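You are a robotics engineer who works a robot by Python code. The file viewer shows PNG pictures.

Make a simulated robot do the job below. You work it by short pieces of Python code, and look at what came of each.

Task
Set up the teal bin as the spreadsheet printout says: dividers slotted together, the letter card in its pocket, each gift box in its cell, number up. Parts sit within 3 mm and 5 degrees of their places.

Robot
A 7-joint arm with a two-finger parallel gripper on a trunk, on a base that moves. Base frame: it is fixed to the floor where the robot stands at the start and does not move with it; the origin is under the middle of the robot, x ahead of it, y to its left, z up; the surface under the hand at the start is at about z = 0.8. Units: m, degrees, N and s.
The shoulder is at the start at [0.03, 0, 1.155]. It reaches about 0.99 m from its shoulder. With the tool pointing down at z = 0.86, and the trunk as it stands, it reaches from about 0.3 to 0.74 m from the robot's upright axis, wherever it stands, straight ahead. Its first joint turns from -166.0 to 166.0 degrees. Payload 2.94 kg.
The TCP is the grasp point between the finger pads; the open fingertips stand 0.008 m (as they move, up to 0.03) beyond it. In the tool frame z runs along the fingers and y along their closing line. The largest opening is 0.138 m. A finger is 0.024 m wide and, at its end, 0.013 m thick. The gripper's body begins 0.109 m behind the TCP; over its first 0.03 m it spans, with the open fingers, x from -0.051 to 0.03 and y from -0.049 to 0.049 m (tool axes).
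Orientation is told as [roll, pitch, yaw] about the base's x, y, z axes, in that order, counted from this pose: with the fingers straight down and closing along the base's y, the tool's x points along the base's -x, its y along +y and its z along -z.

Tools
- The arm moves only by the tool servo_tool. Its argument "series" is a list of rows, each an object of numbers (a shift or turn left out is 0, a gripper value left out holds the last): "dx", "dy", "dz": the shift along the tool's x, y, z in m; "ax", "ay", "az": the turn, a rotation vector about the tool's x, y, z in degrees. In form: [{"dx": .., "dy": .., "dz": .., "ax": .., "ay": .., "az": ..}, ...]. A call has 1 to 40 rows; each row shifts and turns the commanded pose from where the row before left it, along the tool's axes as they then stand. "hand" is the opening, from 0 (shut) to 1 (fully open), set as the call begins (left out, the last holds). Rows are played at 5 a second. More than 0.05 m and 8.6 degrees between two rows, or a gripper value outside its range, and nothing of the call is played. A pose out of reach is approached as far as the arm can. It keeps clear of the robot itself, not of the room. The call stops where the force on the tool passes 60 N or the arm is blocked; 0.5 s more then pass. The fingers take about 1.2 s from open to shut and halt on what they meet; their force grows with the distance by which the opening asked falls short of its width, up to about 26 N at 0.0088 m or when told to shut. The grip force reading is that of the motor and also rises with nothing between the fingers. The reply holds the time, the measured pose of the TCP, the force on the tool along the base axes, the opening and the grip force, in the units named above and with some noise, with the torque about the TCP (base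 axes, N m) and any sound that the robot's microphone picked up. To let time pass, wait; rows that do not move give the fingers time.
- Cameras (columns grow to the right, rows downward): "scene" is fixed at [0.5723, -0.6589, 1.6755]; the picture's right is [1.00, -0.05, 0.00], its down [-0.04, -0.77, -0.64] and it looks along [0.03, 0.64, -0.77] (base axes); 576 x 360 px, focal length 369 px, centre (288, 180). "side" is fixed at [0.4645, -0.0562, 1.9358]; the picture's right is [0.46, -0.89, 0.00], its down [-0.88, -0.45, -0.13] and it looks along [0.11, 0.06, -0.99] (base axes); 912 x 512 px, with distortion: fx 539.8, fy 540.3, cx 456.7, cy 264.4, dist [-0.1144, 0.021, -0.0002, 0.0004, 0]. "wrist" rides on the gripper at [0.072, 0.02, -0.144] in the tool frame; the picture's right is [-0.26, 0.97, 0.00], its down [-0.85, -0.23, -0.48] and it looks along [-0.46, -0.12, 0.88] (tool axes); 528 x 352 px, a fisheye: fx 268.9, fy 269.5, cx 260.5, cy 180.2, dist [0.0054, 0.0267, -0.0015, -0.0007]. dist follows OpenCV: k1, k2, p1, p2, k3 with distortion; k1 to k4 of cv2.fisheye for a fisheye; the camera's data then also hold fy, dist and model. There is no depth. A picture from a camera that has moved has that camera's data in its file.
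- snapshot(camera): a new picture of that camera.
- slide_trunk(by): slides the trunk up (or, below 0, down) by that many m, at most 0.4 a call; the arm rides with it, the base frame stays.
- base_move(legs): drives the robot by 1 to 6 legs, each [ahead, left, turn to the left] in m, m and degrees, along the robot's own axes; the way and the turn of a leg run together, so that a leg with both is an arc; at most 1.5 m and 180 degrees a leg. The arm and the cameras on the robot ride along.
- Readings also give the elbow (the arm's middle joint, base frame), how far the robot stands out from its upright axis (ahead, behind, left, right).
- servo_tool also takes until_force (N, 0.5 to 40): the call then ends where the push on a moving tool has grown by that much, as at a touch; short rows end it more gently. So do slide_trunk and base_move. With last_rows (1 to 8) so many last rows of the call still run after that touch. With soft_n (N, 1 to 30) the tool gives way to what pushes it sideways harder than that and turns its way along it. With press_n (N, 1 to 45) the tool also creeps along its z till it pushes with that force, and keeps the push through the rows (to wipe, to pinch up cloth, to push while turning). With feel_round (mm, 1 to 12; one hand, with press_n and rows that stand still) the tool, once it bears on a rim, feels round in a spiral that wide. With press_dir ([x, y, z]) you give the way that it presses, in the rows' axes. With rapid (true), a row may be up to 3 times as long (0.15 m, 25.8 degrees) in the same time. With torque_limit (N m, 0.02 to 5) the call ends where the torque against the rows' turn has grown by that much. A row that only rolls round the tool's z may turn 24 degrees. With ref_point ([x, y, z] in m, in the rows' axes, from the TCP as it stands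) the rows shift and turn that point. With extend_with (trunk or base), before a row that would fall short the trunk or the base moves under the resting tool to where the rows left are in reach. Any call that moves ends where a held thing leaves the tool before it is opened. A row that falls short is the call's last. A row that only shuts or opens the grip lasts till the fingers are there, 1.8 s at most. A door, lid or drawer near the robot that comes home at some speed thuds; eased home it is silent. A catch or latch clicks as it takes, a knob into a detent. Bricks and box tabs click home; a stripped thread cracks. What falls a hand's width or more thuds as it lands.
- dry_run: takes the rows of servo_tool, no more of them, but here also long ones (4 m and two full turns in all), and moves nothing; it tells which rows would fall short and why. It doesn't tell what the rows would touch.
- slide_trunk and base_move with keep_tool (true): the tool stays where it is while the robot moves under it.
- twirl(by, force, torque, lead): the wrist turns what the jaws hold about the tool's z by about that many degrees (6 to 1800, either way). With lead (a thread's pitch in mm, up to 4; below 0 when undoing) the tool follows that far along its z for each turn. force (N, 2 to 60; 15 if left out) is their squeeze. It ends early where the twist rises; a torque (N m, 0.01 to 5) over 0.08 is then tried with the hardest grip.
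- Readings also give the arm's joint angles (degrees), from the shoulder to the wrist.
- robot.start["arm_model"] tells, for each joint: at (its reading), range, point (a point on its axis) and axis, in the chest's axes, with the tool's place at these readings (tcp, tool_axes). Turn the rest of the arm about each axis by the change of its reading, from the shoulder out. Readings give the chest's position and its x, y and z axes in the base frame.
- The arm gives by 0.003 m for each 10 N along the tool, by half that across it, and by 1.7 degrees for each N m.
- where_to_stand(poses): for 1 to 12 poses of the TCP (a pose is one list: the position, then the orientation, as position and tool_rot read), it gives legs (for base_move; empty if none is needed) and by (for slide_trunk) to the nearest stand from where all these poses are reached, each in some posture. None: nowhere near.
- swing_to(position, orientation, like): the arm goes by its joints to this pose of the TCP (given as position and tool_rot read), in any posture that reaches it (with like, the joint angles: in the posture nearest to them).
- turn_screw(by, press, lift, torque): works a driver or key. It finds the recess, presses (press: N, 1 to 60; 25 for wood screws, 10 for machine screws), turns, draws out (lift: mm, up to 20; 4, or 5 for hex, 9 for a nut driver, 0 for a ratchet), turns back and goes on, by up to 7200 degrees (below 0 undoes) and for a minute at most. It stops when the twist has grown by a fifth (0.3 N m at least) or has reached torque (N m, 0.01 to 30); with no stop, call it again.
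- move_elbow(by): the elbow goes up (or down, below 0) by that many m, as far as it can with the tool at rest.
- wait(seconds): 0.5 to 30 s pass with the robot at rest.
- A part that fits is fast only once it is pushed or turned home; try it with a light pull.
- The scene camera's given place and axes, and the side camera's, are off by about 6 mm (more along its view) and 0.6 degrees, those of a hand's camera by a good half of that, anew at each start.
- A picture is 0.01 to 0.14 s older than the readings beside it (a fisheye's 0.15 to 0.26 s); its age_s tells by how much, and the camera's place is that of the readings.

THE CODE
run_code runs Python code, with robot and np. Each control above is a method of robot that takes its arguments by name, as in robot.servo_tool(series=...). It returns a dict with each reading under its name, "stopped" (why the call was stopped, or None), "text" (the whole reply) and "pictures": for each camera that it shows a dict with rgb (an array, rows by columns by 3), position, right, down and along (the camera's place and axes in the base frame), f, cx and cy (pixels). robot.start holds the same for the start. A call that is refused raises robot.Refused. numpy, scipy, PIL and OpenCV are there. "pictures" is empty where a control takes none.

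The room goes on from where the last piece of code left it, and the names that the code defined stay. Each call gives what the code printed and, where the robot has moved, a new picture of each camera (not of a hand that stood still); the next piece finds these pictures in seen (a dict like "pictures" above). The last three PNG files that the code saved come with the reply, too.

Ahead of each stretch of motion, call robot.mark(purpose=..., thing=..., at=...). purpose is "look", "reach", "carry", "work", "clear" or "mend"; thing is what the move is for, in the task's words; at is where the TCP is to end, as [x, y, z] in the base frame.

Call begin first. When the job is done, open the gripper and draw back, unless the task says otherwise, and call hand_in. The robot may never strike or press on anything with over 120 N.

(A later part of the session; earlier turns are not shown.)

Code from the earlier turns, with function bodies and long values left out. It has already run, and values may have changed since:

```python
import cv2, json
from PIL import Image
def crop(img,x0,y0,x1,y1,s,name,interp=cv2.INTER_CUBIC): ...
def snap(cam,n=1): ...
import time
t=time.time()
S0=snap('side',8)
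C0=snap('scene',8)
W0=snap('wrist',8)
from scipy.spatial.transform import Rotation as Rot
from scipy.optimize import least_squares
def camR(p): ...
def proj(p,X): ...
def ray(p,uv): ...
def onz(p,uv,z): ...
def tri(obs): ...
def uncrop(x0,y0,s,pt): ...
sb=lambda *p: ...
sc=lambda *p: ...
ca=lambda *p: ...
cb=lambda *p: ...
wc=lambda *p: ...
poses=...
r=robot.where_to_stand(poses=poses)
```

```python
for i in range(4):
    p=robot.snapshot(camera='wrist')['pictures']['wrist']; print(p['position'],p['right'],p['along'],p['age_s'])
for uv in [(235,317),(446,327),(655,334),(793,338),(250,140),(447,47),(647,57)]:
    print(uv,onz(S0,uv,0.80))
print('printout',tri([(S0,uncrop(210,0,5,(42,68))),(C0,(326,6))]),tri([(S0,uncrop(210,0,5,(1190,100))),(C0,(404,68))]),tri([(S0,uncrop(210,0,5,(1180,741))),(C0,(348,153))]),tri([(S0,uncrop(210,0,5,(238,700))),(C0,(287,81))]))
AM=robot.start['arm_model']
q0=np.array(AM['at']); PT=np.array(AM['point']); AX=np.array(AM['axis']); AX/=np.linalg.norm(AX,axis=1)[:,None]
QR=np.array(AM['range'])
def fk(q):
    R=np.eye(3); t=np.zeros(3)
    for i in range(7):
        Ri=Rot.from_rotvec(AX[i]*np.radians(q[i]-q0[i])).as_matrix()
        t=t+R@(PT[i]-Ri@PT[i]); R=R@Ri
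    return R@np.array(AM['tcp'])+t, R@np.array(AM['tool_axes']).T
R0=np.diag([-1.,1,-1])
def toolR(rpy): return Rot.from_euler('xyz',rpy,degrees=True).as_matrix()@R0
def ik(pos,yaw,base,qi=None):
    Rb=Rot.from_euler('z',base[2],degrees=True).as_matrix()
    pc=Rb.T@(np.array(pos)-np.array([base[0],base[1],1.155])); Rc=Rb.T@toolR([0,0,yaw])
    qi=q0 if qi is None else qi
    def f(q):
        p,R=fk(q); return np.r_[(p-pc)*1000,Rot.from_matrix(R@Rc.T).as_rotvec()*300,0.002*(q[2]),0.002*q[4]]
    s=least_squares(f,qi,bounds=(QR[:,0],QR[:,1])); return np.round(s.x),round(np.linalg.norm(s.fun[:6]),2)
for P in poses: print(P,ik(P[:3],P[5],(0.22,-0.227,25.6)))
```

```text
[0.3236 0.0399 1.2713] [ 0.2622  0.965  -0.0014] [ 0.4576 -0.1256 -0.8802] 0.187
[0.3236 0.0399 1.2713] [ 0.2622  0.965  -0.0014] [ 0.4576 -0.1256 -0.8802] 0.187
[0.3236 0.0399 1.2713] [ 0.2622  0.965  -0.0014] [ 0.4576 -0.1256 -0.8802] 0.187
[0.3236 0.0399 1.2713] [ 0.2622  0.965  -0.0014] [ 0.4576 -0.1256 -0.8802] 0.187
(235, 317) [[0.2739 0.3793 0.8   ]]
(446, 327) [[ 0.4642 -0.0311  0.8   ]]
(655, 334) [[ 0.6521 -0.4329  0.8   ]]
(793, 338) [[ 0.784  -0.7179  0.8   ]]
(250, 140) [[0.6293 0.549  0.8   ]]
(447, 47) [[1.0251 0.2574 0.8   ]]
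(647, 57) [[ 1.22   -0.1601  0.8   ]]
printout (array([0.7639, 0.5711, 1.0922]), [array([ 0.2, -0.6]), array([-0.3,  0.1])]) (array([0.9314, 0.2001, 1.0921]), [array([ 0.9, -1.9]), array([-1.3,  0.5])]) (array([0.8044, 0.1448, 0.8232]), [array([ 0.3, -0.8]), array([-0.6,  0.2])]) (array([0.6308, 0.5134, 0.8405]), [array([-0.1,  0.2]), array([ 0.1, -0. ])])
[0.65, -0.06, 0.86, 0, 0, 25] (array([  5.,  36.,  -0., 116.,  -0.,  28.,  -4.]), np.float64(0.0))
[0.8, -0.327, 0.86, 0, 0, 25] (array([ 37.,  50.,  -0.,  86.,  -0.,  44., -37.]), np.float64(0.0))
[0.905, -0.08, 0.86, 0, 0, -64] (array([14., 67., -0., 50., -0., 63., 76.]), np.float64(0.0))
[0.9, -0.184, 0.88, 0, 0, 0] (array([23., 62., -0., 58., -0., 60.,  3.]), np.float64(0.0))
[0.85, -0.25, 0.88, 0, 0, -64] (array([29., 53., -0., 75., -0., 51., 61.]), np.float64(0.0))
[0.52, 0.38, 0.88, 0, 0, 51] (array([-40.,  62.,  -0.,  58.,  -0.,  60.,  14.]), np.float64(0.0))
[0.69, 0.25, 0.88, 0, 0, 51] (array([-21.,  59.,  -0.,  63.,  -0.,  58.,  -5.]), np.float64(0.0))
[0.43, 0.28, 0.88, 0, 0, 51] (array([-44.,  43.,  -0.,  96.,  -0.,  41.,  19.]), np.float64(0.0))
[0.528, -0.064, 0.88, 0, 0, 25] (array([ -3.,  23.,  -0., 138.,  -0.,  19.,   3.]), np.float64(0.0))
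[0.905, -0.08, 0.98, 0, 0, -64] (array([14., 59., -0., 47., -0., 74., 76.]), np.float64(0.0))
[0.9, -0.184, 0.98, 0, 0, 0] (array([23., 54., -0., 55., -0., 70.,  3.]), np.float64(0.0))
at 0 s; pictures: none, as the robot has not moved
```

```python
VIEWS=[]  # wrist views with readings
LOG=[]
def show(r):
    print({k:r.get(k) for k in ['stopped','clock','position','tool_rot','ft_force','torque','gripper_width','grip_force','joint angles']})
    ex=[l for l in r['text'].split('\n') if not any(l.startswith(k) for k in ['clock','position','tool_rot','ft_force','torque','gripper_width','grip_force','joint angles','elbow','trunk travel','stands out','chest axes'])]
    print(ex)
def view(name,r,n=4):
    p=snap('wrist',n); p['name']=name; p['r']={k:v for k,v in r.items() if k!='pictures'}; VIEWS.append(p); return p
W0['name']='start'; W0['r']={k:v for k,v in robot.start.items() if k!='pictures'}; VIEWS.append(W0)
th=np.radians(25); d=Rot.from_euler('z',-th/2).as_matrix()[:2,:2]@np.array([0.213,-0.235])/(np.sin(th/2)/(th/2))
print(d)
robot.mark(purpose='reach',thing='long divider',at=[0.565,-0.046,1.127])
r=robot.base_move(legs=[[float(d[0]),float(d[1]),25.0]])
show(r)
W1=view('after base',r,6)
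crop(W1['rgb'],0,0,528,352,2.5,'a.png')
print(W1['position'],W1['along'])
```

```text
[ 0.1583 -0.2777]
{'stopped': None, 'clock': 3.1, 'position': [0.5656, -0.0453, 1.1282], 'tool_rot': [0.1, 0.0, 25.0], 'ft_force': [-0.2, 0.2, 0.1], 'torque': [0.0, -0.07, -0.02], 'gripper_width': 0.1379, 'grip_force': 0.1, 'joint angles': [7.2, 0.1, 10.3, 114.6, 0.0, 65.3, 3.1]}
['robot x, y, heading: [0.2141, -0.2333, 25.2]', 'chest position: [0.2149, -0.2321, 1.1548]']
[ 0.4929 -0.0601  1.272 ] [ 0.4683  0.0802 -0.8799]
at 3 s; pictures: scene, wrist, side, a.png
```

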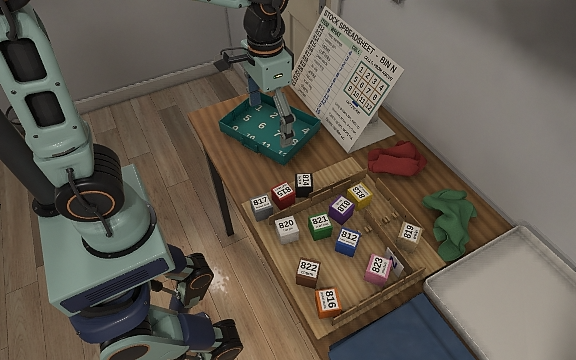

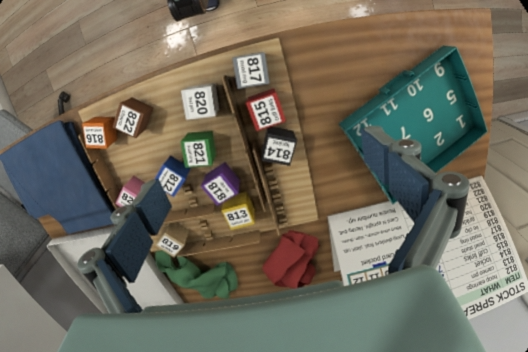

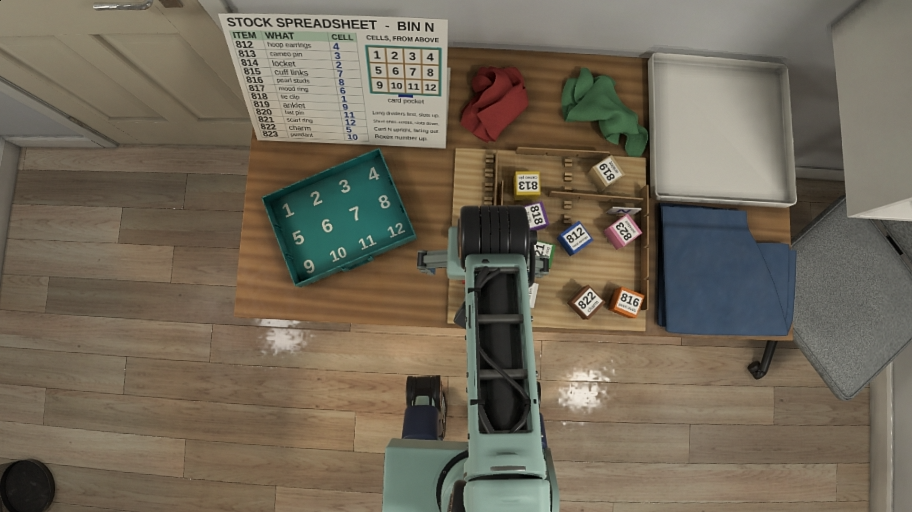

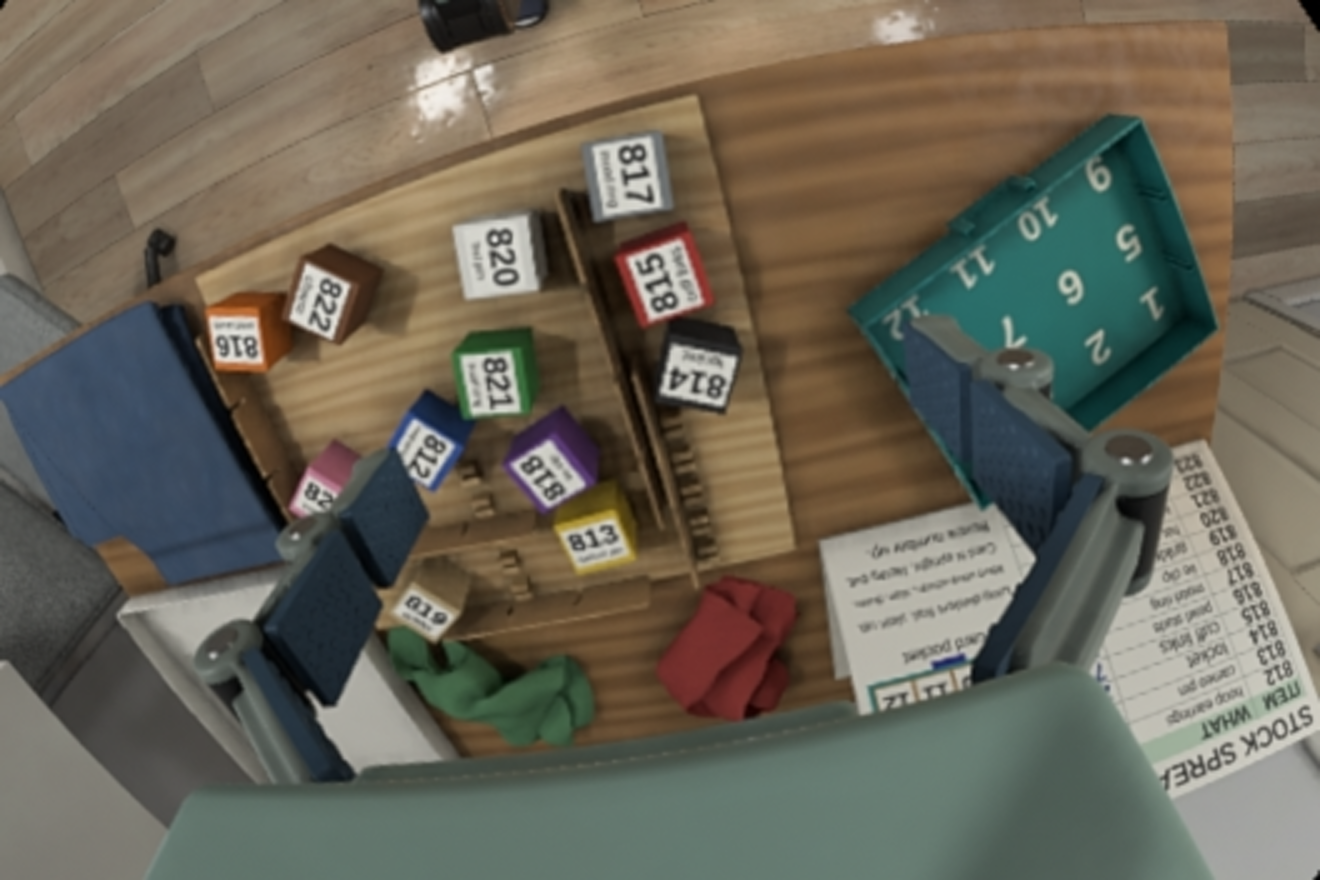

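```python
CAM_T=np.array([0.072,0.02,-0.144])
CAM_R=camR(W0)@toolR([0,0,0])   # tool->cam, nominal (refined below)
def tcp_from_cam(p):
    R=camR(p).T@CAM_R
    return p['position']-R@CAM_T, R
def rpy_of(R): return Rot.from_matrix(R@R0.T).as_euler('xyz',degrees=True)
print(tcp_from_cam(W1)[0],rpy_of(tcp_from_cam(W1)[1]))
CMD={'p':np.array([0.566,-0.0466,1.128]),'rpy':np.array([0,0,25.0])}
def rows_from(poses):
    p=CMD['p'].copy(); R=toolR(CMD['rpy']); rows=[]
    for (pp,rpy) in poses:
        Rn=toolR(rpy); d=R.T@(np.array(pp)-p); a=np.degrees(Rot.from_matrix(R.T@Rn).as_rotvec())
        rows.append(dict(dx=float(d[0]),dy=float(d[1]),dz=float(d[2]),ax=float(a[0]),ay=float(a[1]),az=float(a[2])))
        p=np.array(pp,float); R=Rn
    return rows
def plan(wps,vmax=0.04,wmax=8.0,blend=0.03,acc=0.016,vend=None,turn=None):
    """wps: list of [x,y,z,yaw]; rounded corners, eased speed. returns list of (p,rpy)"""
    Pn=[np.r_[CMD['p'],CMD['rpy'][2]]]+[np.array(w,float) for w in wps]
    W=np.array([1,1,1,vmax/wmax])
    def dist(a,b): d=(b-a)*W; return max(np.linalg.norm(d[:3]),abs(d[3]))
    pts=[Pn[0]]
    for i in range(1,len(Pn)-1):
        a,b,c=Pn[i-1],Pn[i],Pn[i+1]
        bl=blend[i-1] if hasattr(blend,'__len__') else blend
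        l1=dist(a,b); l2=dist(b,c); r1=min(bl,l1*(0.5 if i>1 else 0.9)); r2=min(bl,l2*(0.5 if i<len(Pn)-2 else 0.9))
        s=b+(a-b)*r1/max(l1,1e-9); e=b+(c-b)*r2/max(l2,1e-9)
        for t in np.linspace(0,1,12): pts.append((1-t)**2*s+2*t*(1-t)*b+t*t*e)
    pts.append(Pn[-1]); pts=np.array(pts)
    s=np.r_[0,np.cumsum([dist(pts[i],pts[i+1]) for i in range(len(pts)-1)])]; L=s[-1]
    ve=acc if vend is None else vend
    for n in range(1,200):
        v=np.array([min(vmax,acc*(i+1),ve+acc*(n-1-i)*(1 if vend is None else 0.7)) for i in range(n)])
        if v.sum()>=L: break
    ss=np.cumsum(v)*L/v.sum()
    out=[]
    for x in ss:
        q=np.array([np.interp(x,s,pts[:,k]) for k in range(4)]); out.append((q[:3],np.array([CMD['rpy'][0],CMD['rpy'][1],q[3]])))
    return out
def run(poses,hand=None,still=0,**kw):
    rows=rows_from(poses)+[dict(dx=0.0)]*still
    if hand is not None: kw['hand']=float(hand)
    r=robot.servo_tool(series=rows,**kw)
    if poses: CMD['p']=np.array(poses[-1][0],float); CMD['rpy']=np.array(poses[-1][1],float)
    pw=r['pictures'].get('wrist')
    if pw is not None:
        t,R=tcp_from_cam(pw); r['tcpc']=t; r['rpyc']=rpy_of(R)
    LOG.append(dict(cmd=CMD['p'].copy(),rpy=CMD['rpy'].copy(),r={k:v for k,v in r.items() if k!='pictures'}))
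    show(r); print(len(rows),'rows; cmd',CMD['p'],CMD['rpy'],'camtcp',r.get('tcpc'),r.get('rpyc'))
    return r
robot.mark(purpose='reach',thing='long divider',at=[0.645,-0.0615,0.935])
r=run(plan([[0.645,-0.0615,0.935,25.0]]),hand=0.13,still=1)
W2=view('hover L1',r,6)
print(tcp_from_cam(W2)[0],rpy_of(tcp_from_cam(W2)[1]))
crop(W2['rgb'],0,0,528,352,2.5,'a.png')
```

```text
[ 0.5667 -0.0477  1.1281] [ 0.0307 -0.0516 24.9869]
{'stopped': None, 'clock': 5.1, 'position': [0.6432, -0.0623, 0.9357], 'tool_rot': [0.1, -0.2, 25.0], 'ft_force': [0.2, 0.0, -0.5], 'torque': [0.01, -0.01, -0.02], 'gripper_width': 0.0182, 'grip_force': 0.1, 'joint angles': [9.2, 26.1, 6.7, 116.3, -4.6, 37.7, 0.4]}
["joints allow a turn about the tool's z of: [230.0, -220.0]", 'robot x, y, heading: [0.2143, -0.2334, 25.2]', 'chest position: [0.2152, -0.2323, 1.1548]']
8 rows; cmd [ 0.645  -0.0615  0.935 ] [ 0.  0. 25.] camtcp None None
[ 0.6431 -0.0624  0.9359] [ 0.1373 -0.2894 24.9391]
at 5 s; pictures: scene, wrist, side, a.png
```

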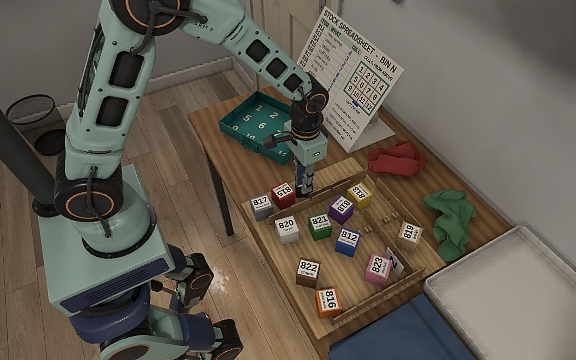

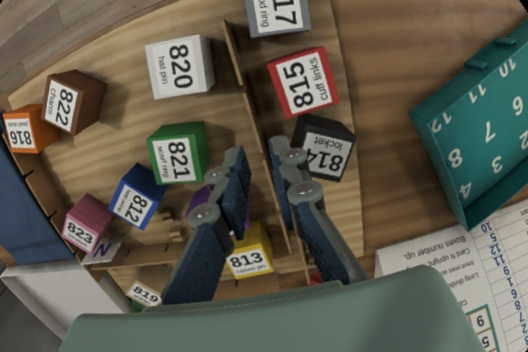

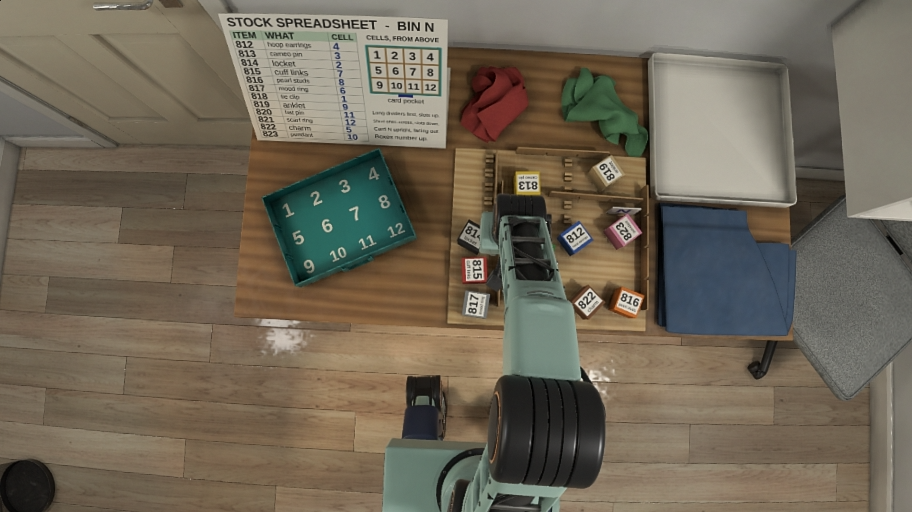

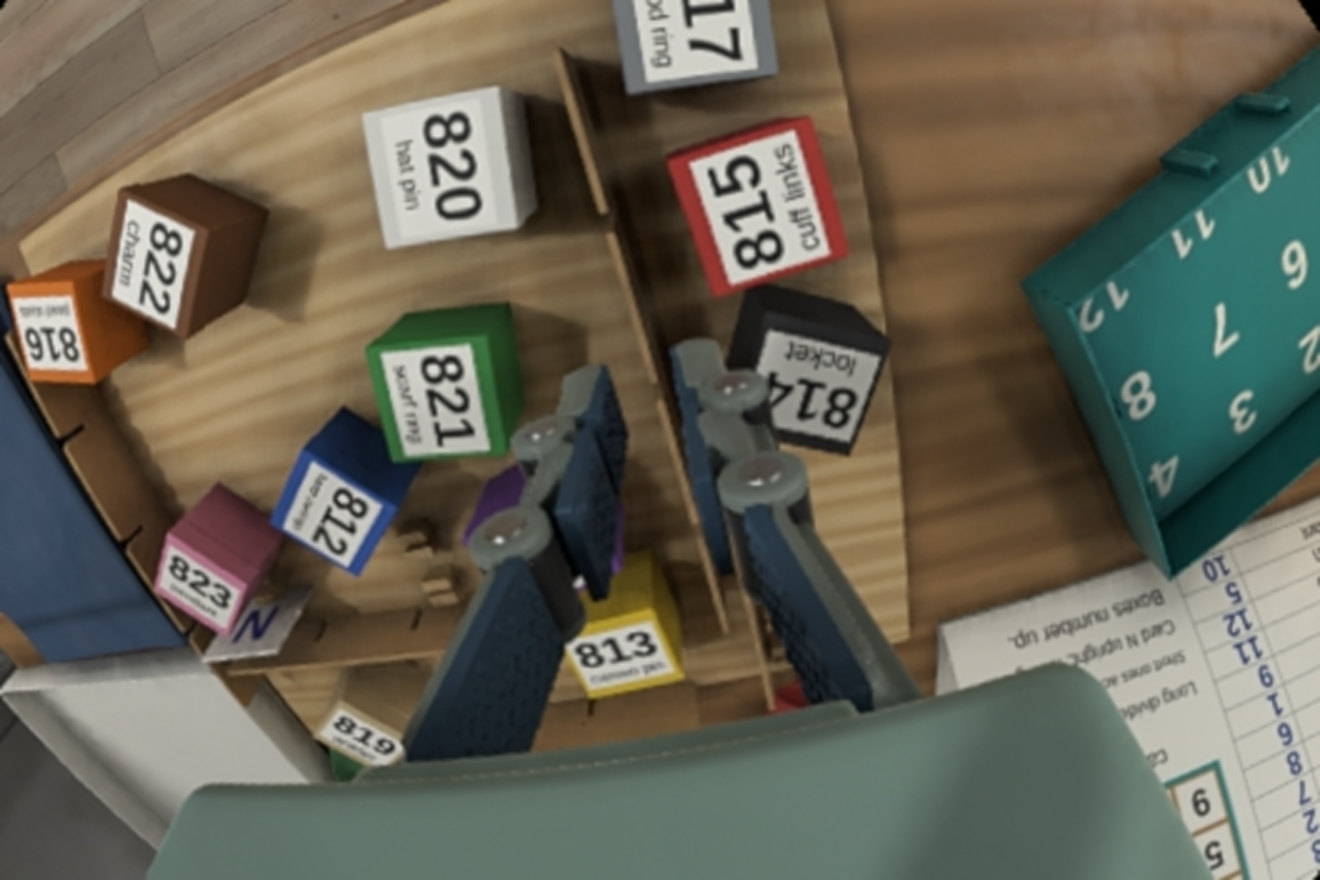

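```python
from scipy import ndimage as ndi
S0['name']='side'; C0['name']='scene'
# calibration state
CAL={'side':np.zeros(6),'scene':np.zeros(6),'mount':np.zeros(6)}
def kind(p): return {'fisheye':'wrist','radial':'side'}.get(p.get('model'),'scene')
def adj(p,cal=None,d=None):
    """calibrated copy of a camera"""
    cal=CAL if cal is None else cal
    q={k:p[k] for k in p if k not in('position','right','down','along')}
    k=kind(p)
    if k=='wrist':
        t,R=tcp_from_cam(p); d=p.get('d',np.zeros(6)) if d is None else d
        t=t+d[:3]; R=Rot.from_rotvec(d[3:]).as_matrix()@R
        m=cal['mount']; pos=t+R@(CAM_T+m[:3]); Rc=CAM_R@Rot.from_rotvec(m[3:]).as_matrix().T@R.T
        q['tcp']=t; q['R']=R
    else:
        m=cal[k]; pos=p['position']+m[:3]; Rc=camR(p)@Rot.from_rotvec(m[3:]).as_matrix().T
    q['position']=pos; q['right'],q['down'],q['along']=Rc
    return q
def gray(p):
    if 'g' not in p: p['g']=(p['f32'] if 'f32' in p else p['rgb'].astype(np.float32)).mean(2).astype(np.float32)
    return p['g']
def ortho(q,c,e1,e2,h1,h2,res,img=None,interp=cv2.INTER_CUBIC):
    a=np.arange(-h1,h1+1e-9,res); b=np.arange(-h2,h2+1e-9,res); A,B=np.meshgrid(a,b)
    X=np.array(c)+A.reshape(-1,1)*np.array(e1)+B.reshape(-1,1)*np.array(e2)
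    uv=proj(q,X).astype(np.float32); mx=uv[:,0].reshape(A.shape); my=uv[:,1].reshape(A.shape)
    img=q['rgb'] if img is None else img
    return cv2.remap(img,mx,my,interp),(mx,my)
EX,EY,EZ=np.eye(3)
def gmask(p):
    """True where the wrist picture is free of the gripper's body (fingers are handled by the score)"""
    m=np.ones(p['rgb'].shape[:2],np.uint8)
    if kind(p)=='wrist':
        cv2.fillPoly(m,[np.array([[55,352],[74,312],[140,303],[340,277],[425,262],[445,272],[488,352]])],0)
    return m
def measure(X,ref,p,h=0.016,srch=0.008,res=0.0005):
    qr=adj(ref); q=adj(p)
    T,(mx,my)=ortho(qr,X,EX,-EY,h,h,res,gray(ref)); 
    I,(nx,ny)=ortho(q,X,EX,-EY,h+srch,h+srch,res,gray(p))
    H,Wd=gray(p).shape; k=int(round(srch/res))
    cx,cy=nx[k:-k,k:-k],ny[k:-k,k:-k]
    if cx.min()<1 or cy.min()<1 or cx.max()>Wd-2 or cy.max()>H-2: return None
    if gmask(p)[cy.astype(int),cx.astype(int)].min()==0: return None
    def scale(mx,my):
        i=mx.shape[0]//2; J=np.array([[mx[i,i+1]-mx[i,i],mx[i+1,i]-mx[i,i]],[my[i,i+1]-my[i,i],my[i+1,i]-my[i,i]]]); return 1/np.sqrt(abs(np.linalg.det(J)))
    sr,sp=scale(mx,my),scale(nx,ny)
    if sp>sr: T=cv2.GaussianBlur(T,(0,0),max(0.3,0.6*np.sqrt(sp**2-sr**2)))
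    else: I=cv2.GaussianBlur(I,(0,0),max(0.3,0.6*np.sqrt(sr**2-sp**2)))
    C=cv2.matchTemplate(I,T,cv2.TM_CCOEFF_NORMED); j,i=np.unravel_index(C.argmax(),C.shape)
    if min(i,j)<1 or max(i,j)>C.shape[0]-2: return None
    Z=C[j-1:j+2,i-1:i+2].astype(float)
    g=np.array([(Z[1,2]-Z[1,0])/2,(Z[2,1]-Z[0,1])/2]); Hs=np.array([[Z[1,2]-2*Z[1,1]+Z[1,0],(Z[2,2]-Z[2,0]-Z[0,2]+Z[0,0])/4],[0,Z[2,1]-2*Z[1,1]+Z[0,1]]]); Hs[1,0]=Hs[0,1]
    o=-np.linalg.solve(Hs,g); o=np.clip(o,-1,1)
    sh=(i+o[0]-k)*res*EX-(j+o[1]-k)*res*EY
    return proj(q,X+sh)[0],C.max()
boxpx={812:(683,512),813:(440,240),814:(170,502),815:(175,676),816:(948,836),817:(182,848),818:(472,402),819:(843,185),820:(424,790),821:(508,598),822:(738,836),823:(925,475)}
digpx={1:(230,420),2:(398,350),3:(567,278),4:(742,203),5:(290,587),6:(463,515),7:(630,440),8:(807,370),9:(355,758),10:(530,685),11:(703,612),12:(877,540)}
PTS={}
for k,v in boxpx.items(): PTS['b%d'%k]=dict(X=onz(S0,sb(*v),0.862)[0],grp='box',ref=S0)
for k,v in digpx.items(): PTS['d%d'%k]=dict(X=onz(S0,sc(*v),0.815)[0],grp='floor',ref=S0)
ALLV=lambda:[S0,C0]+VIEWS
def gather(srch=0.008,thr=0.8,verbose=True):
    OBS=[]
    for n,P in PTS.items():
        line=n+': '
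        for p in ALLV():
            if p['name'] in P.get('skip',[]) or (P.get('until') is not None and kind(p)=='wrist' and p['r']['clock']>P['until']) or (P.get('since') is not None and (kind(p)!='wrist' or p['r']['clock']<P['since'])): continue
            if p is P['ref']: OBS.append((n,p,proj(adj(p),P['X'])[0])); line+=' ref '; continue
            m=measure(P['X'],P['ref'],p,h=P.get('h',0.016),srch=srch)
            if m is None: line+='  -  '; continue
            line+='%.2f '%m[1]
            if m[1]>thr: OBS.append((n,p,m[0]))
        if verbose: print(line)
    return OBS
def BA(OBS,extra=None,sp=0.0006,sr=0.06,verbose=True):
    names=sorted({o[0] for o in OBS}); grps=sorted({PTS[n]['grp'] for n in names})
    x0=np.r_[CAL['side'],CAL['scene'],CAL['mount'],np.concatenate([v.get('d',np.zeros(6)) for v in VIEWS]),np.concatenate([PTS[n]['X'] for n in names])]
    nv=len(VIEWS); byv={}
    for n,p,uv in OBS: byv.setdefault(id(p),[p,[],[]]); byv[id(p)][1].append(names.index(n)); byv[id(p)][2].append(uv)
    vi={id(v):i for i,v in enumerate(VIEWS)}
    gi={g:[i for i,n in enumerate(names) if PTS[n]['grp']==g] for g in grps if g}
    def un(x): return {'side':x[:6],'scene':x[6:12],'mount':x[12:18]},x[18:18+6*nv].reshape(-1,6),x[18+6*nv:].reshape(-1,3)
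    def f(x,rep=False):
        cal,D,X=un(x); res=[]
        for k,(p,idx,uv) in byv.items():
            q=adj(p,cal,D[vi[k]] if k in vi else None); e=proj(q,X[idx])-np.array(uv)
            if rep: print(p['name'],len(idx),'rms %.2f max %.2f'%(np.sqrt((e**2).mean()),abs(e).max()),names[idx[abs(e).max(1).argmax()]])
            e=e.ravel()/0.15; res.append(np.sign(e)*np.sqrt(2*4*(np.sqrt(1+e*e/4)-1)))
        for c in('side','scene'): res+= [cal[c][:3]/0.006,cal[c][3:]/np.radians(0.5)]
        res+=[cal['mount'][:3]/0.003,cal['mount'][3:]/np.radians(0.3),(D[:,:3]/sp).ravel(),(D[:,3:]/np.radians(sr)).ravel()]
        for g,ii in gi.items(): res.append((X[ii,2]-X[ii,2].mean())/0.0002)
        if extra: res.append(extra(cal,D,dict(zip(names,X))))
        return np.concatenate(res)
    s=least_squares(f,x0,x_scale=1e-3,max_nfev=25)
    cal,D,X=un(s.x); CAL.update({k:v.copy() for k,v in cal.items()})
    for v,d in zip(VIEWS,D): v['d']=d.copy()
    for n,x in zip(names,X): PTS[n]['X']=x.copy()
    cov=np.linalg.pinv(s.jac.T@s.jac); sd=np.sqrt(np.diag(cov))
    if verbose:
        f(s.x,True)
        for i,k in enumerate(['side','scene','mount']): print(k,cal[k][:3]*1000,np.degrees(cal[k][3:]),'sd',sd[6*i:6*i+3]*1000,np.degrees(sd[6*i+3:6*i+6]))
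        for v in VIEWS: print(v['name'],np.round(v['d'][:3]*1000,2),np.round(np.degrees(v['d'][3:]),3))
        for g,ii in gi.items(): print(g,X[ii,2].mean())
t=time.time()
OBS=gather(0.014,0.75); BA(OBS); print(time.time()-t)
```

```text
b812:  ref 0.89   -  0.84 0.93 
b813:  ref 0.80   -  0.90 0.93 
b814:  ref 0.80 0.90 0.95 0.82 
b815:  ref 0.85 0.93 0.96 0.94 
b816:  ref 0.90 0.37 0.93 0.92 
b817:  ref 0.86 0.94 0.96   -  
b818:  ref 0.85 0.90 0.93   -  
b819:  ref 0.85   -  0.90   -  
b820:  ref 0.83 0.92 0.95 0.94 
b821:  ref 0.86 0.89 0.93 0.92 
b822:  ref 0.87 0.89 0.95 0.94 
b823:  ref 0.87   -    -  0.95 
d1:  ref 0.89 0.98   -    -  
d2:  ref 0.89 0.97   -    -  
d3:  ref 0.89   -  0.45 0.41 
d4:  ref 0.91   -    -    -  
d5:  ref 0.85 0.97   -    -  
d6:  ref 0.90 0.97 0.97   -  
d7:  ref 0.93 0.29 0.90   -  
d8:  ref 0.91 0.92   -    -  
d9:  ref 0.79 0.96 0.95   -  
d10:  ref 0.74 0.94 0.94 0.51 
d11:  ref 0.73   -  0.95   -  
d12:  ref 0.68 0.94 0.72   -  
side 24 rms 0.08 max 0.22 b816
scene 21 rms 0.28 max 0.94 b816
after base 16 rms 0.14 max 0.42 b819
hover L1 9 rms 0.39 max 1.03 b823
start 15 rms 0.18 max 0.66 b820
side [ 3.2178 -1.3427  1.6668] [-0.1434  0.3301  0.2887] sd [3.6408 3.3599 2.9513] [0.164 0.19  0.173]
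scene [ 3.1971 10.3456 -9.0494] [-0.7512  0.5578 -0.3814] sd [3.2276 3.0304 3.2162] [0.1196 0.1188 0.1729]
mount [ 1.2013  2.1689 -1.9275] [ 0.0577  0.0621 -0.2666] sd [1.8187 1.7779 2.5573] [0.0862 0.0911 0.1709]
start [ 0.35 -0.04  0.98] [-0.033 -0.045  0.003]
after base [-0.12  0.61 -0.14] [-0.007  0.024  0.006]
hover L1 [-0.29 -0.66 -0.77] [0.013 0.031 0.   ]
box 0.8536636495380979
floor 0.7982773348064018
2.9396941661834717
at 5 s; pictures: none, as the robot has not moved
```

```python
for it in range(2):
    OBS=gather(0.005,0.85,it==1); BA(OBS,verbose=it==1)
def grid_img(im,h1,h2,res,step=0.01,lab=2):
    im=im.copy(); H,Wd=im.shape[:2]
    for i in range(int(-h1/step),int(h1/step)+1):
        x=int(round((i*step+h1)/res)); cv2.line(im,(x,0),(x,8 if i else 16),(255,255,0),1); cv2.line(im,(x,H-1),(x,H-9),(255,255,0),1)
        if i%lab==0: cv2.putText(im,'%d'%round(i*step*1000),(x-10,26),0,0.4,(255,255,0),1)
    for i in range(int(-h2/step),int(h2/step)+1):
        y=int(round((i*step+h2)/res)); cv2.line(im,(0,y),(8 if i else 16,y),(255,255,0),1); cv2.line(im,(Wd-1,y),(Wd-9,y),(255,255,0),1)
        if i%lab==0: cv2.putText(im,'%d'%round(-i*step*1000),(12,y+4),0,0.4,(255,255,0),1)
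    return im
def dirs(yaw): a=np.radians(yaw); return np.array([np.cos(a),np.sin(a),0]),np.array([-np.sin(a),np.cos(a),0])
def top(p,c,yaw,h1,h2,res=0.00025,gain=1.3):
    e1,e2=dirs(yaw); im,_=ortho(adj(p),c,e1,-e2,h1,h2,res,p['f32'] if 'f32' in p else None)
    return grid_img(np.clip(im*gain,0,255).astype(np.uint8),h1,h2,res)
def save(name,*ims,axis=0): Image.fromarray(np.concatenate(ims,axis)).save(name)
c=[0.665,-0.053,0.843]
save('a.png',*[top(p,c,25,0.16,0.03) for p in (S0,C0,W0,W1,W2)])
```

```text
b812:  ref 0.89 0.90 0.91 0.98 
b813:  ref 0.82 0.88 0.91 0.96 
b814:  ref 0.80 0.91 0.96 0.85 
b815:  ref 0.87 0.93 0.97 0.97 
b816:  ref 0.92 0.12 0.94 0.97 
b817:  ref 0.87 0.95 0.97   -  
b818:  ref 0.86 0.90 0.94 -0.06 
b819:  ref 0.86   -  0.90   -  
b820:  ref 0.85 0.92 0.95 0.97 
b821:  ref 0.87 0.91 0.95 0.96 
b822:  ref 0.88 0.90 0.95 0.97 
b823:  ref 0.89 0.83 0.31 0.96 
d1:  ref 0.89 0.98 0.97   -  
d2:  ref 0.88 0.97 0.97   -  
d3:  ref 0.89   -    -  0.97 
d4:  ref 0.91   -    -  0.95 
d5:  ref 0.86 0.98 0.98   -  
d6:  ref 0.91 0.97 0.98   -  
d7:  ref 0.94 0.16 0.91 0.98 
d8:  ref 0.92 0.92   -  0.98 
d9:  ref 0.79 0.96 0.95   -  
d10:  ref 0.72 0.95 0.95 0.79 
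d11:  ref 0.72 0.15 0.95 0.79 
d12:  ref 0.67 0.94 0.72 0.81 
side 24 rms 0.09 max 0.25 b812
scene 17 rms 0.30 max 1.10 b816
start 17 rms 0.18 max 0.63 b815
after base 19 rms 0.13 max 0.42 b819
hover L1 13 rms 0.33 max 1.15 b823
side [ 2.7169 -0.7884  1.3396] [-0.1988  0.3058  0.2922] sd [3.5758 3.2928 2.9464] [0.1621 0.1842 0.1729]
scene [ 4.2321  9.7799 -8.8855] [-0.7516  0.6353 -0.3839] sd [3.2954 3.0357 3.2682] [0.1206 0.1307 0.1729]
mount [ 1.6615  2.0848 -1.9561] [ 0.1159  0.0204 -0.2632] sd [1.8041 1.7576 2.5564] [0.0867 0.0851 0.1705]
start [ 0.33 -0.01  0.98] [-0.042 -0.074 -0.005]
after base [-0.18  0.62 -0.21] [-0.     0.041  0.014]
hover L1 [-0.22 -0.69 -0.7 ] [0.001 0.041 0.001]
box 0.8540783359593415
floor 0.7986156882868438
at 5 s; pictures: a.png
```

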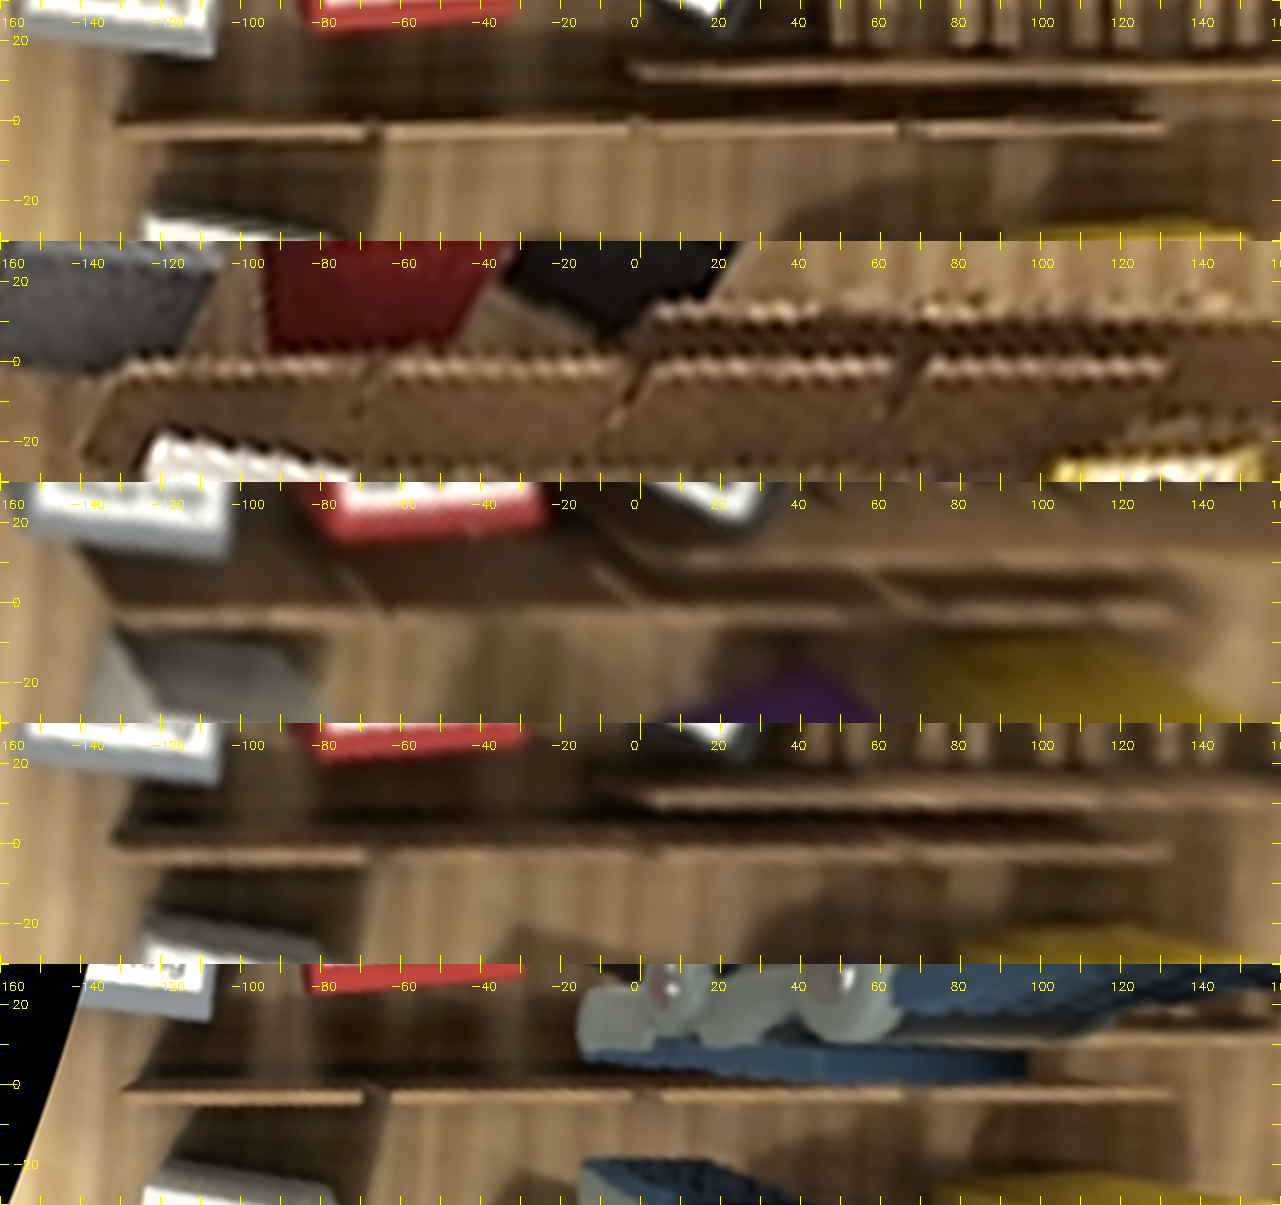

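```python
for n,P in PTS.items():
    if n[0]=='b': P['grp']=''
for it in range(2):
    OBS=gather(0.005,0.84,False); BA(OBS,verbose=it==1)
for n,P in PTS.items(): print(n,P['X'])
```

```text
side 24 rms 0.04 max 0.10 d7
scene 18 rms 0.02 max 0.05 b821
start 17 rms 0.03 max 0.09 b822
after base 19 rms 0.06 max 0.29 d7
hover L1 13 rms 0.03 max 0.06 d7
side [ 1.4399 -2.0185  2.6547] [-0.0989  0.1577  0.261 ] sd [3.5364 3.2675 2.9349] [0.166  0.1823 0.1755]
scene [  0.9445   6.6512 -12.6381] [-0.4297  0.2471 -0.3346] sd [3.3548 3.1346 3.3125] [0.1423 0.1538 0.1769]
mount [ 1.4836  1.6063 -2.5115] [-0.0184 -0.2263 -0.2232] sd [1.812  1.7598 2.5596] [0.1176 0.104  0.1732]
start [0.21 0.09 0.51] [ 0.025 -0.042 -0.02 ]
after base [-0.45  0.18 -0.02] [-0.022 -0.004  0.023]
hover L1 [ 0.21 -0.32 -0.39] [-0.016  0.022  0.005]
floor 0.8012165526554861
b812 [ 0.746  -0.1875  0.8522]
b813 [ 0.8025 -0.0499  0.8548]
b814 [0.6535 0.0004 0.8565]
b815 [ 0.5913 -0.0337  0.8579]
b816 [ 0.6781 -0.3425  0.8513]
b817 [ 0.531  -0.0681  0.8536]
b818 [ 0.7481 -0.0912  0.8564]
b819 [ 0.9029 -0.1877  0.8588]
b820 [ 0.5969 -0.1437  0.8517]
b821 [ 0.6818 -0.1401  0.8539]
b822 [ 0.6393 -0.2667  0.8554]
b823 [ 0.8077 -0.2706  0.8583]
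d1 [0.5266 0.3877 0.8012]
d2 [0.5773 0.3452 0.8012]
d3 [0.6289 0.3032 0.8013]
d4 [0.6828 0.2597 0.8012]
d5 [0.4835 0.3372 0.8012]
d6 [0.5354 0.294  0.8012]
d7 [0.5862 0.2527 0.8012]
d8 [0.6392 0.2081 0.8012]
d9 [0.4412 0.286  0.8012]
d10 [0.4933 0.2423 0.8012]
d11 [0.545  0.1996 0.8012]
d12 [0.5959 0.1563 0.8012]
at 5 s; pictures: none, as the robot has not moved
```

```python
def toolcam(cal=None):
    cal=CAL if cal is None else cal
    m=cal['mount']; Rc=CAM_R@Rot.from_rotvec(m[3:]).as_matrix().T
    q={k:W0[k] for k in('f','fy','cx','cy','dist','model')}; q['position']=CAM_T+m[:3]; q['right'],q['down'],q['along']=Rc; return q
def zoom(p,x0,y0,x1,y1,s,gain=1.0,gamma=1.0):
    im=(p['f32'] if 'f32' in p else p['rgb'].astype(np.float32))[y0:y1,x0:x1]
    im=cv2.resize(im,None,fx=s,fy=s,interpolation=cv2.INTER_CUBIC)
    return np.ascontiguousarray(np.clip(255*(np.clip(im*gain,0,None)/255)**gamma,0,255).astype(np.uint8))
def draw(im,q,X,x0,y0,s,col=(255,0,0),closed=False,dots=False):
    X=np.array(X,float)
    if not dots:
        if closed: X=np.r_[X,X[:1]]
        X=np.concatenate([np.linspace(X[i],X[i+1],10) for i in range(len(X)-1)])
    uv=(proj(q,X)-[x0,y0]+0.5)*s-0.5
    if dots:
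        for u in uv: cv2.circle(im,tuple(np.round(u*16).astype(int)),40,col,1,cv2.LINE_AA,4)
    else: cv2.polylines(im,[np.round(uv*16).astype(np.int32)],False,col,1,cv2.LINE_AA,4)
save('a.png',zoom(W2,180,125,330,250,8,1.3,0.8))
save('b.png',zoom(W1,80,165,190,290,8,1.3,0.8))
save('c.png',zoom(W1,350,115,470,240,8,1.3,0.8))
```

```text
at 5 s; pictures: a.png, b.png, c.png
```

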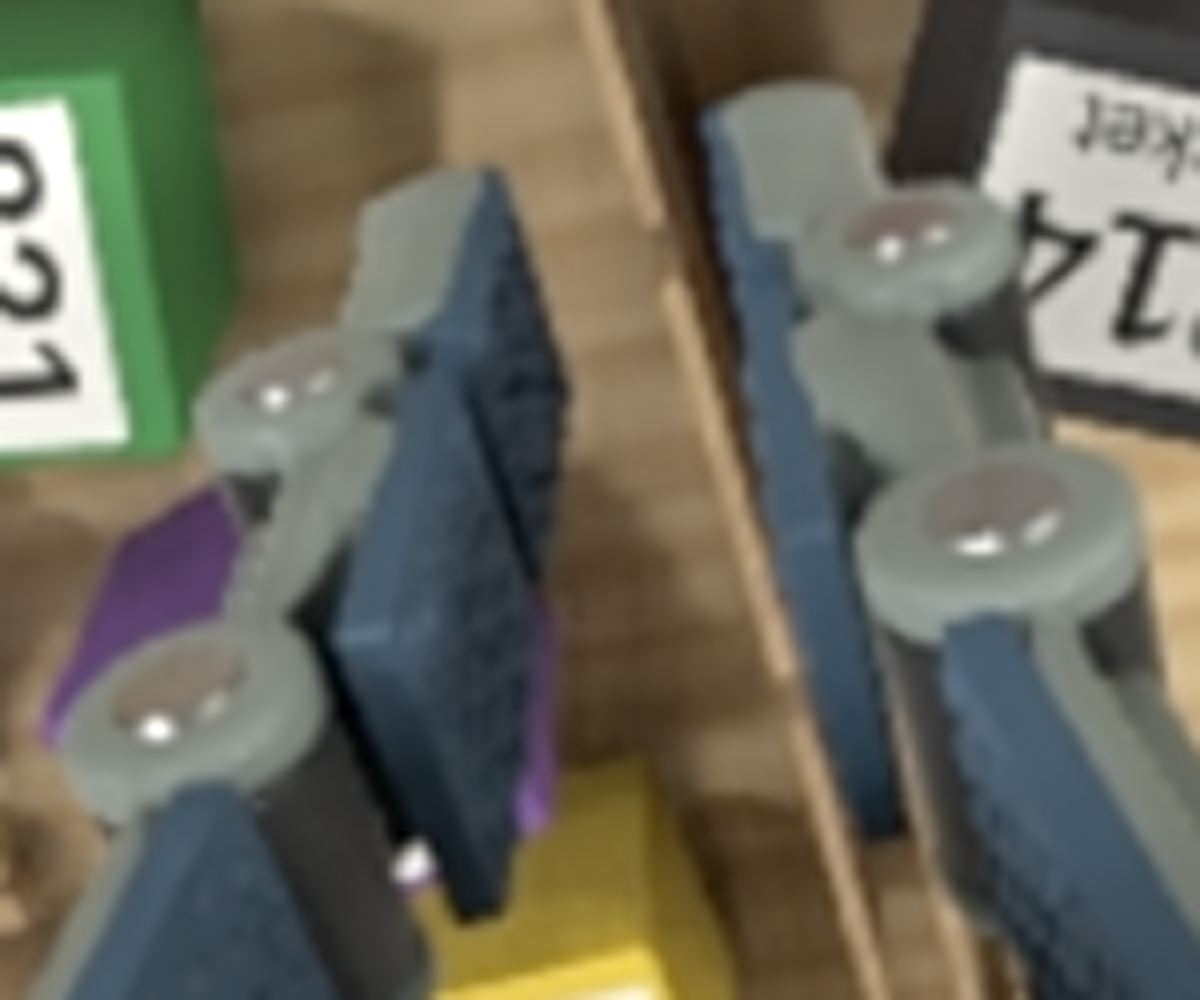

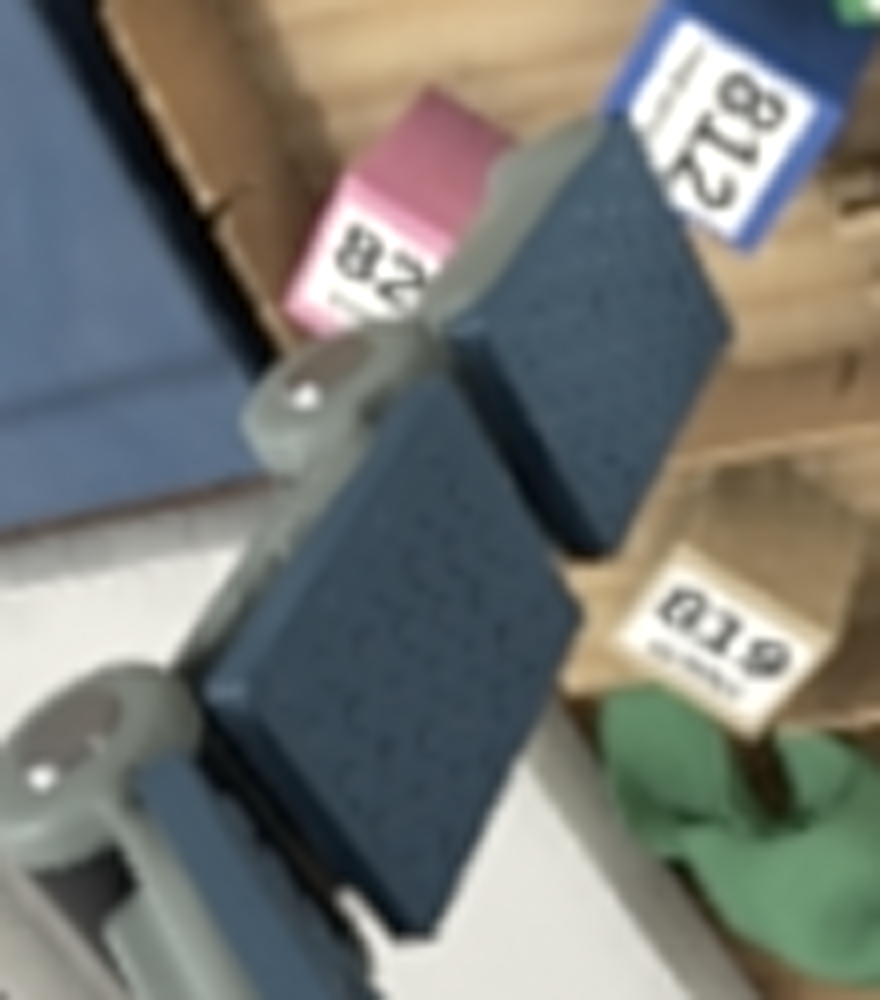

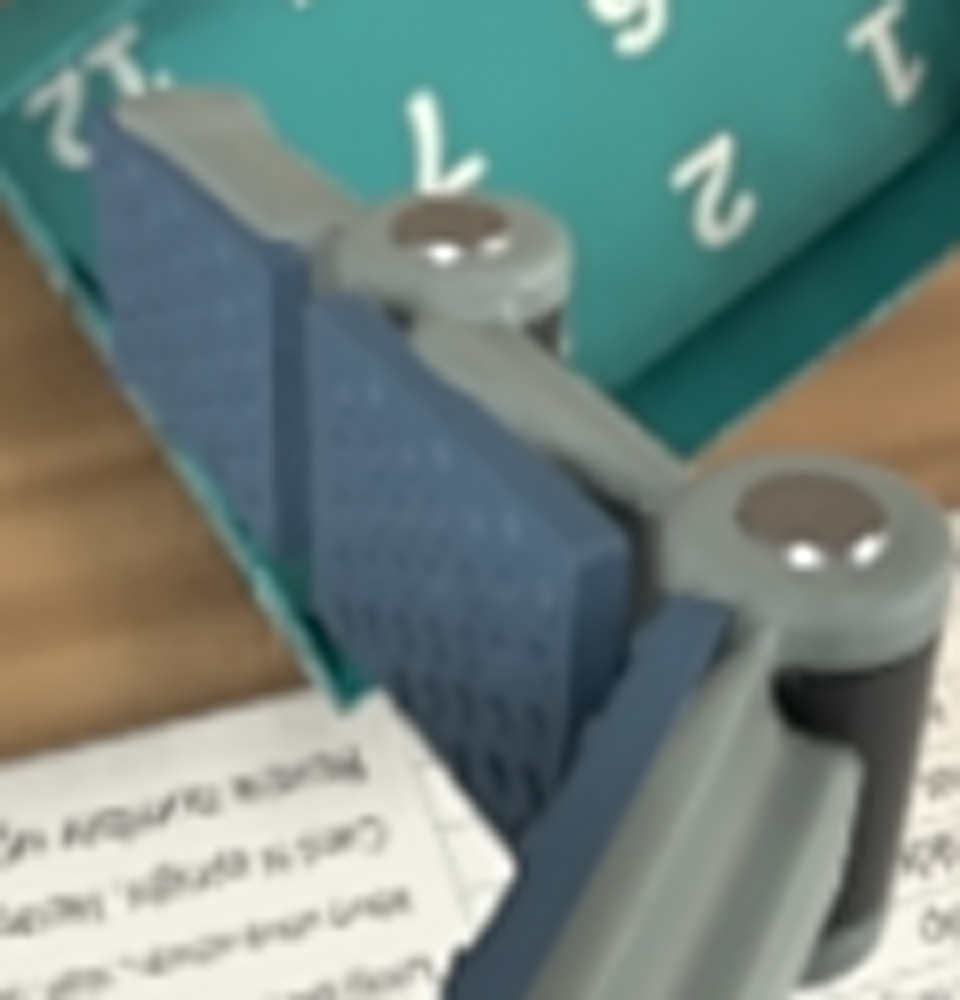

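```python
n_=lambda *p:uncrop(180,125,8,p); l_=lambda *p:uncrop(80,165,8,p); r_=lambda *p:uncrop(350,115,8,p)
FO=[ # (uv, fn(params)->xyz)
 (n_(499,170),lambda a:[a['hx'],-0.0091,a['zn']]),(n_(570,388),lambda a:[-a['hx'],-0.0091,a['zn']]),(n_(703,113),lambda a:[a['hx'],0.0091,a['zn']]),
 (n_(292,370),lambda a:[a['xp'],-0.0091-a['yp'],a['zn']-a['zp']]),(n_(902,220),lambda a:[a['xp'],0.0091+a['yp'],a['zn']-a['zp']]),
 (n_(180,690),lambda a:[a['xq'],-0.0091-a['yq'],a['zn']-a['zq']]),(n_(997,497),lambda a:[a['xq'],0.0091+a['yq'],a['zn']-a['zq']]),
 (l_(622,115),lambda a:[a['hx'],-0.069,a['zo']]),(l_(735,335),lambda a:[-a['hx'],-0.069,a['zo']]),(r_(95,110),lambda a:[a['hx'],0.069,a['zo']]),
 (l_(480,330),lambda a:[a['hx'],-0.069,a['zo']-a['zu']]),(l_(606,555),lambda a:[-a['hx'],-0.069,a['zo']-a['zu']]),(r_(272,265),lambda a:[a['hx'],0.069,a['zo']-a['zu']]),
 (l_(322,372),lambda a:[a['xp'],-0.069-a['yp'],a['zo']-a['zp']]),(r_(450,223),lambda a:[a['xp'],0.069+a['yp'],a['zo']-a['zp']]),
 (l_(70,730),lambda a:[a['xq'],-0.069-a['yq'],a['zo']-a['zq']]),(r_(810,513),lambda a:[a['xq'],0.069+a['yq'],a['zo']-a['zq']])]
keys=['hx','zn','zo','xp','yp','zp','xq','yq','zq','zu']; a0=np.array([0.012,0.03,0.008,0.012,0.012,0.03,0.012,0.012,0.065,0.028])
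def ff(x,rep=False):
    a=dict(zip(keys,x[6:])); q=toolcam({'mount':x[:6]})
    e=proj(q,[fn(a) for uv,fn in FO])-np.array([uv for uv,fn in FO])
    if rep: print(np.round(e,2).tolist(),{k:round(v*1000,1) for k,v in a.items()})
    return np.r_[e.ravel()/0.4,(x[:3]-CAL['mount'][:3])/0.002,(x[3:6]-CAL['mount'][3:])/np.radians(0.12),(a['zo']-0.008)/0.001]
s=least_squares(ff,np.r_[CAL['mount'],a0],x_scale=1e-3); ff(s.x,True)
sd=np.sqrt(np.diag(np.linalg.inv(s.jac.T@s.jac)))
print(s.x[:3]*1000,np.degrees(s.x[3:6]),sd[:3]*1000,np.degrees(sd[3:6]))
```

```text
[[0.32, -0.55], [0.25, -0.06], [0.26, 0.12], [0.08, 0.19], [-0.21, 0.24], [0.04, -0.48], [0.09, 0.55], [-0.23, 0.18], [-1.37, -0.74], [0.11, 0.04], [-0.18, -0.06], [0.63, 0.95], [-1.28, 0.32], [0.3, -0.61], [0.63, -0.03], [0.21, 0.22], [0.21, -0.38]] {'hx': np.float64(11.2), 'zn': np.float64(28.4), 'zo': np.float64(7.8), 'xp': np.float64(11.9), 'yp': np.float64(13.6), 'zp': np.float64(34.2), 'xq': np.float64(11.4), 'yq': np.float64(14.8), 'zq': np.float64(73.3), 'zu': np.float64(32.7)}
[ 0.6315  0.6781 -1.7932] [ 0.0226 -0.1795 -0.1665] [0.3133 0.2801 0.9425] [0.0834 0.1118 0.0648]
at 5 s; pictures: none, as the robot has not moved
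```

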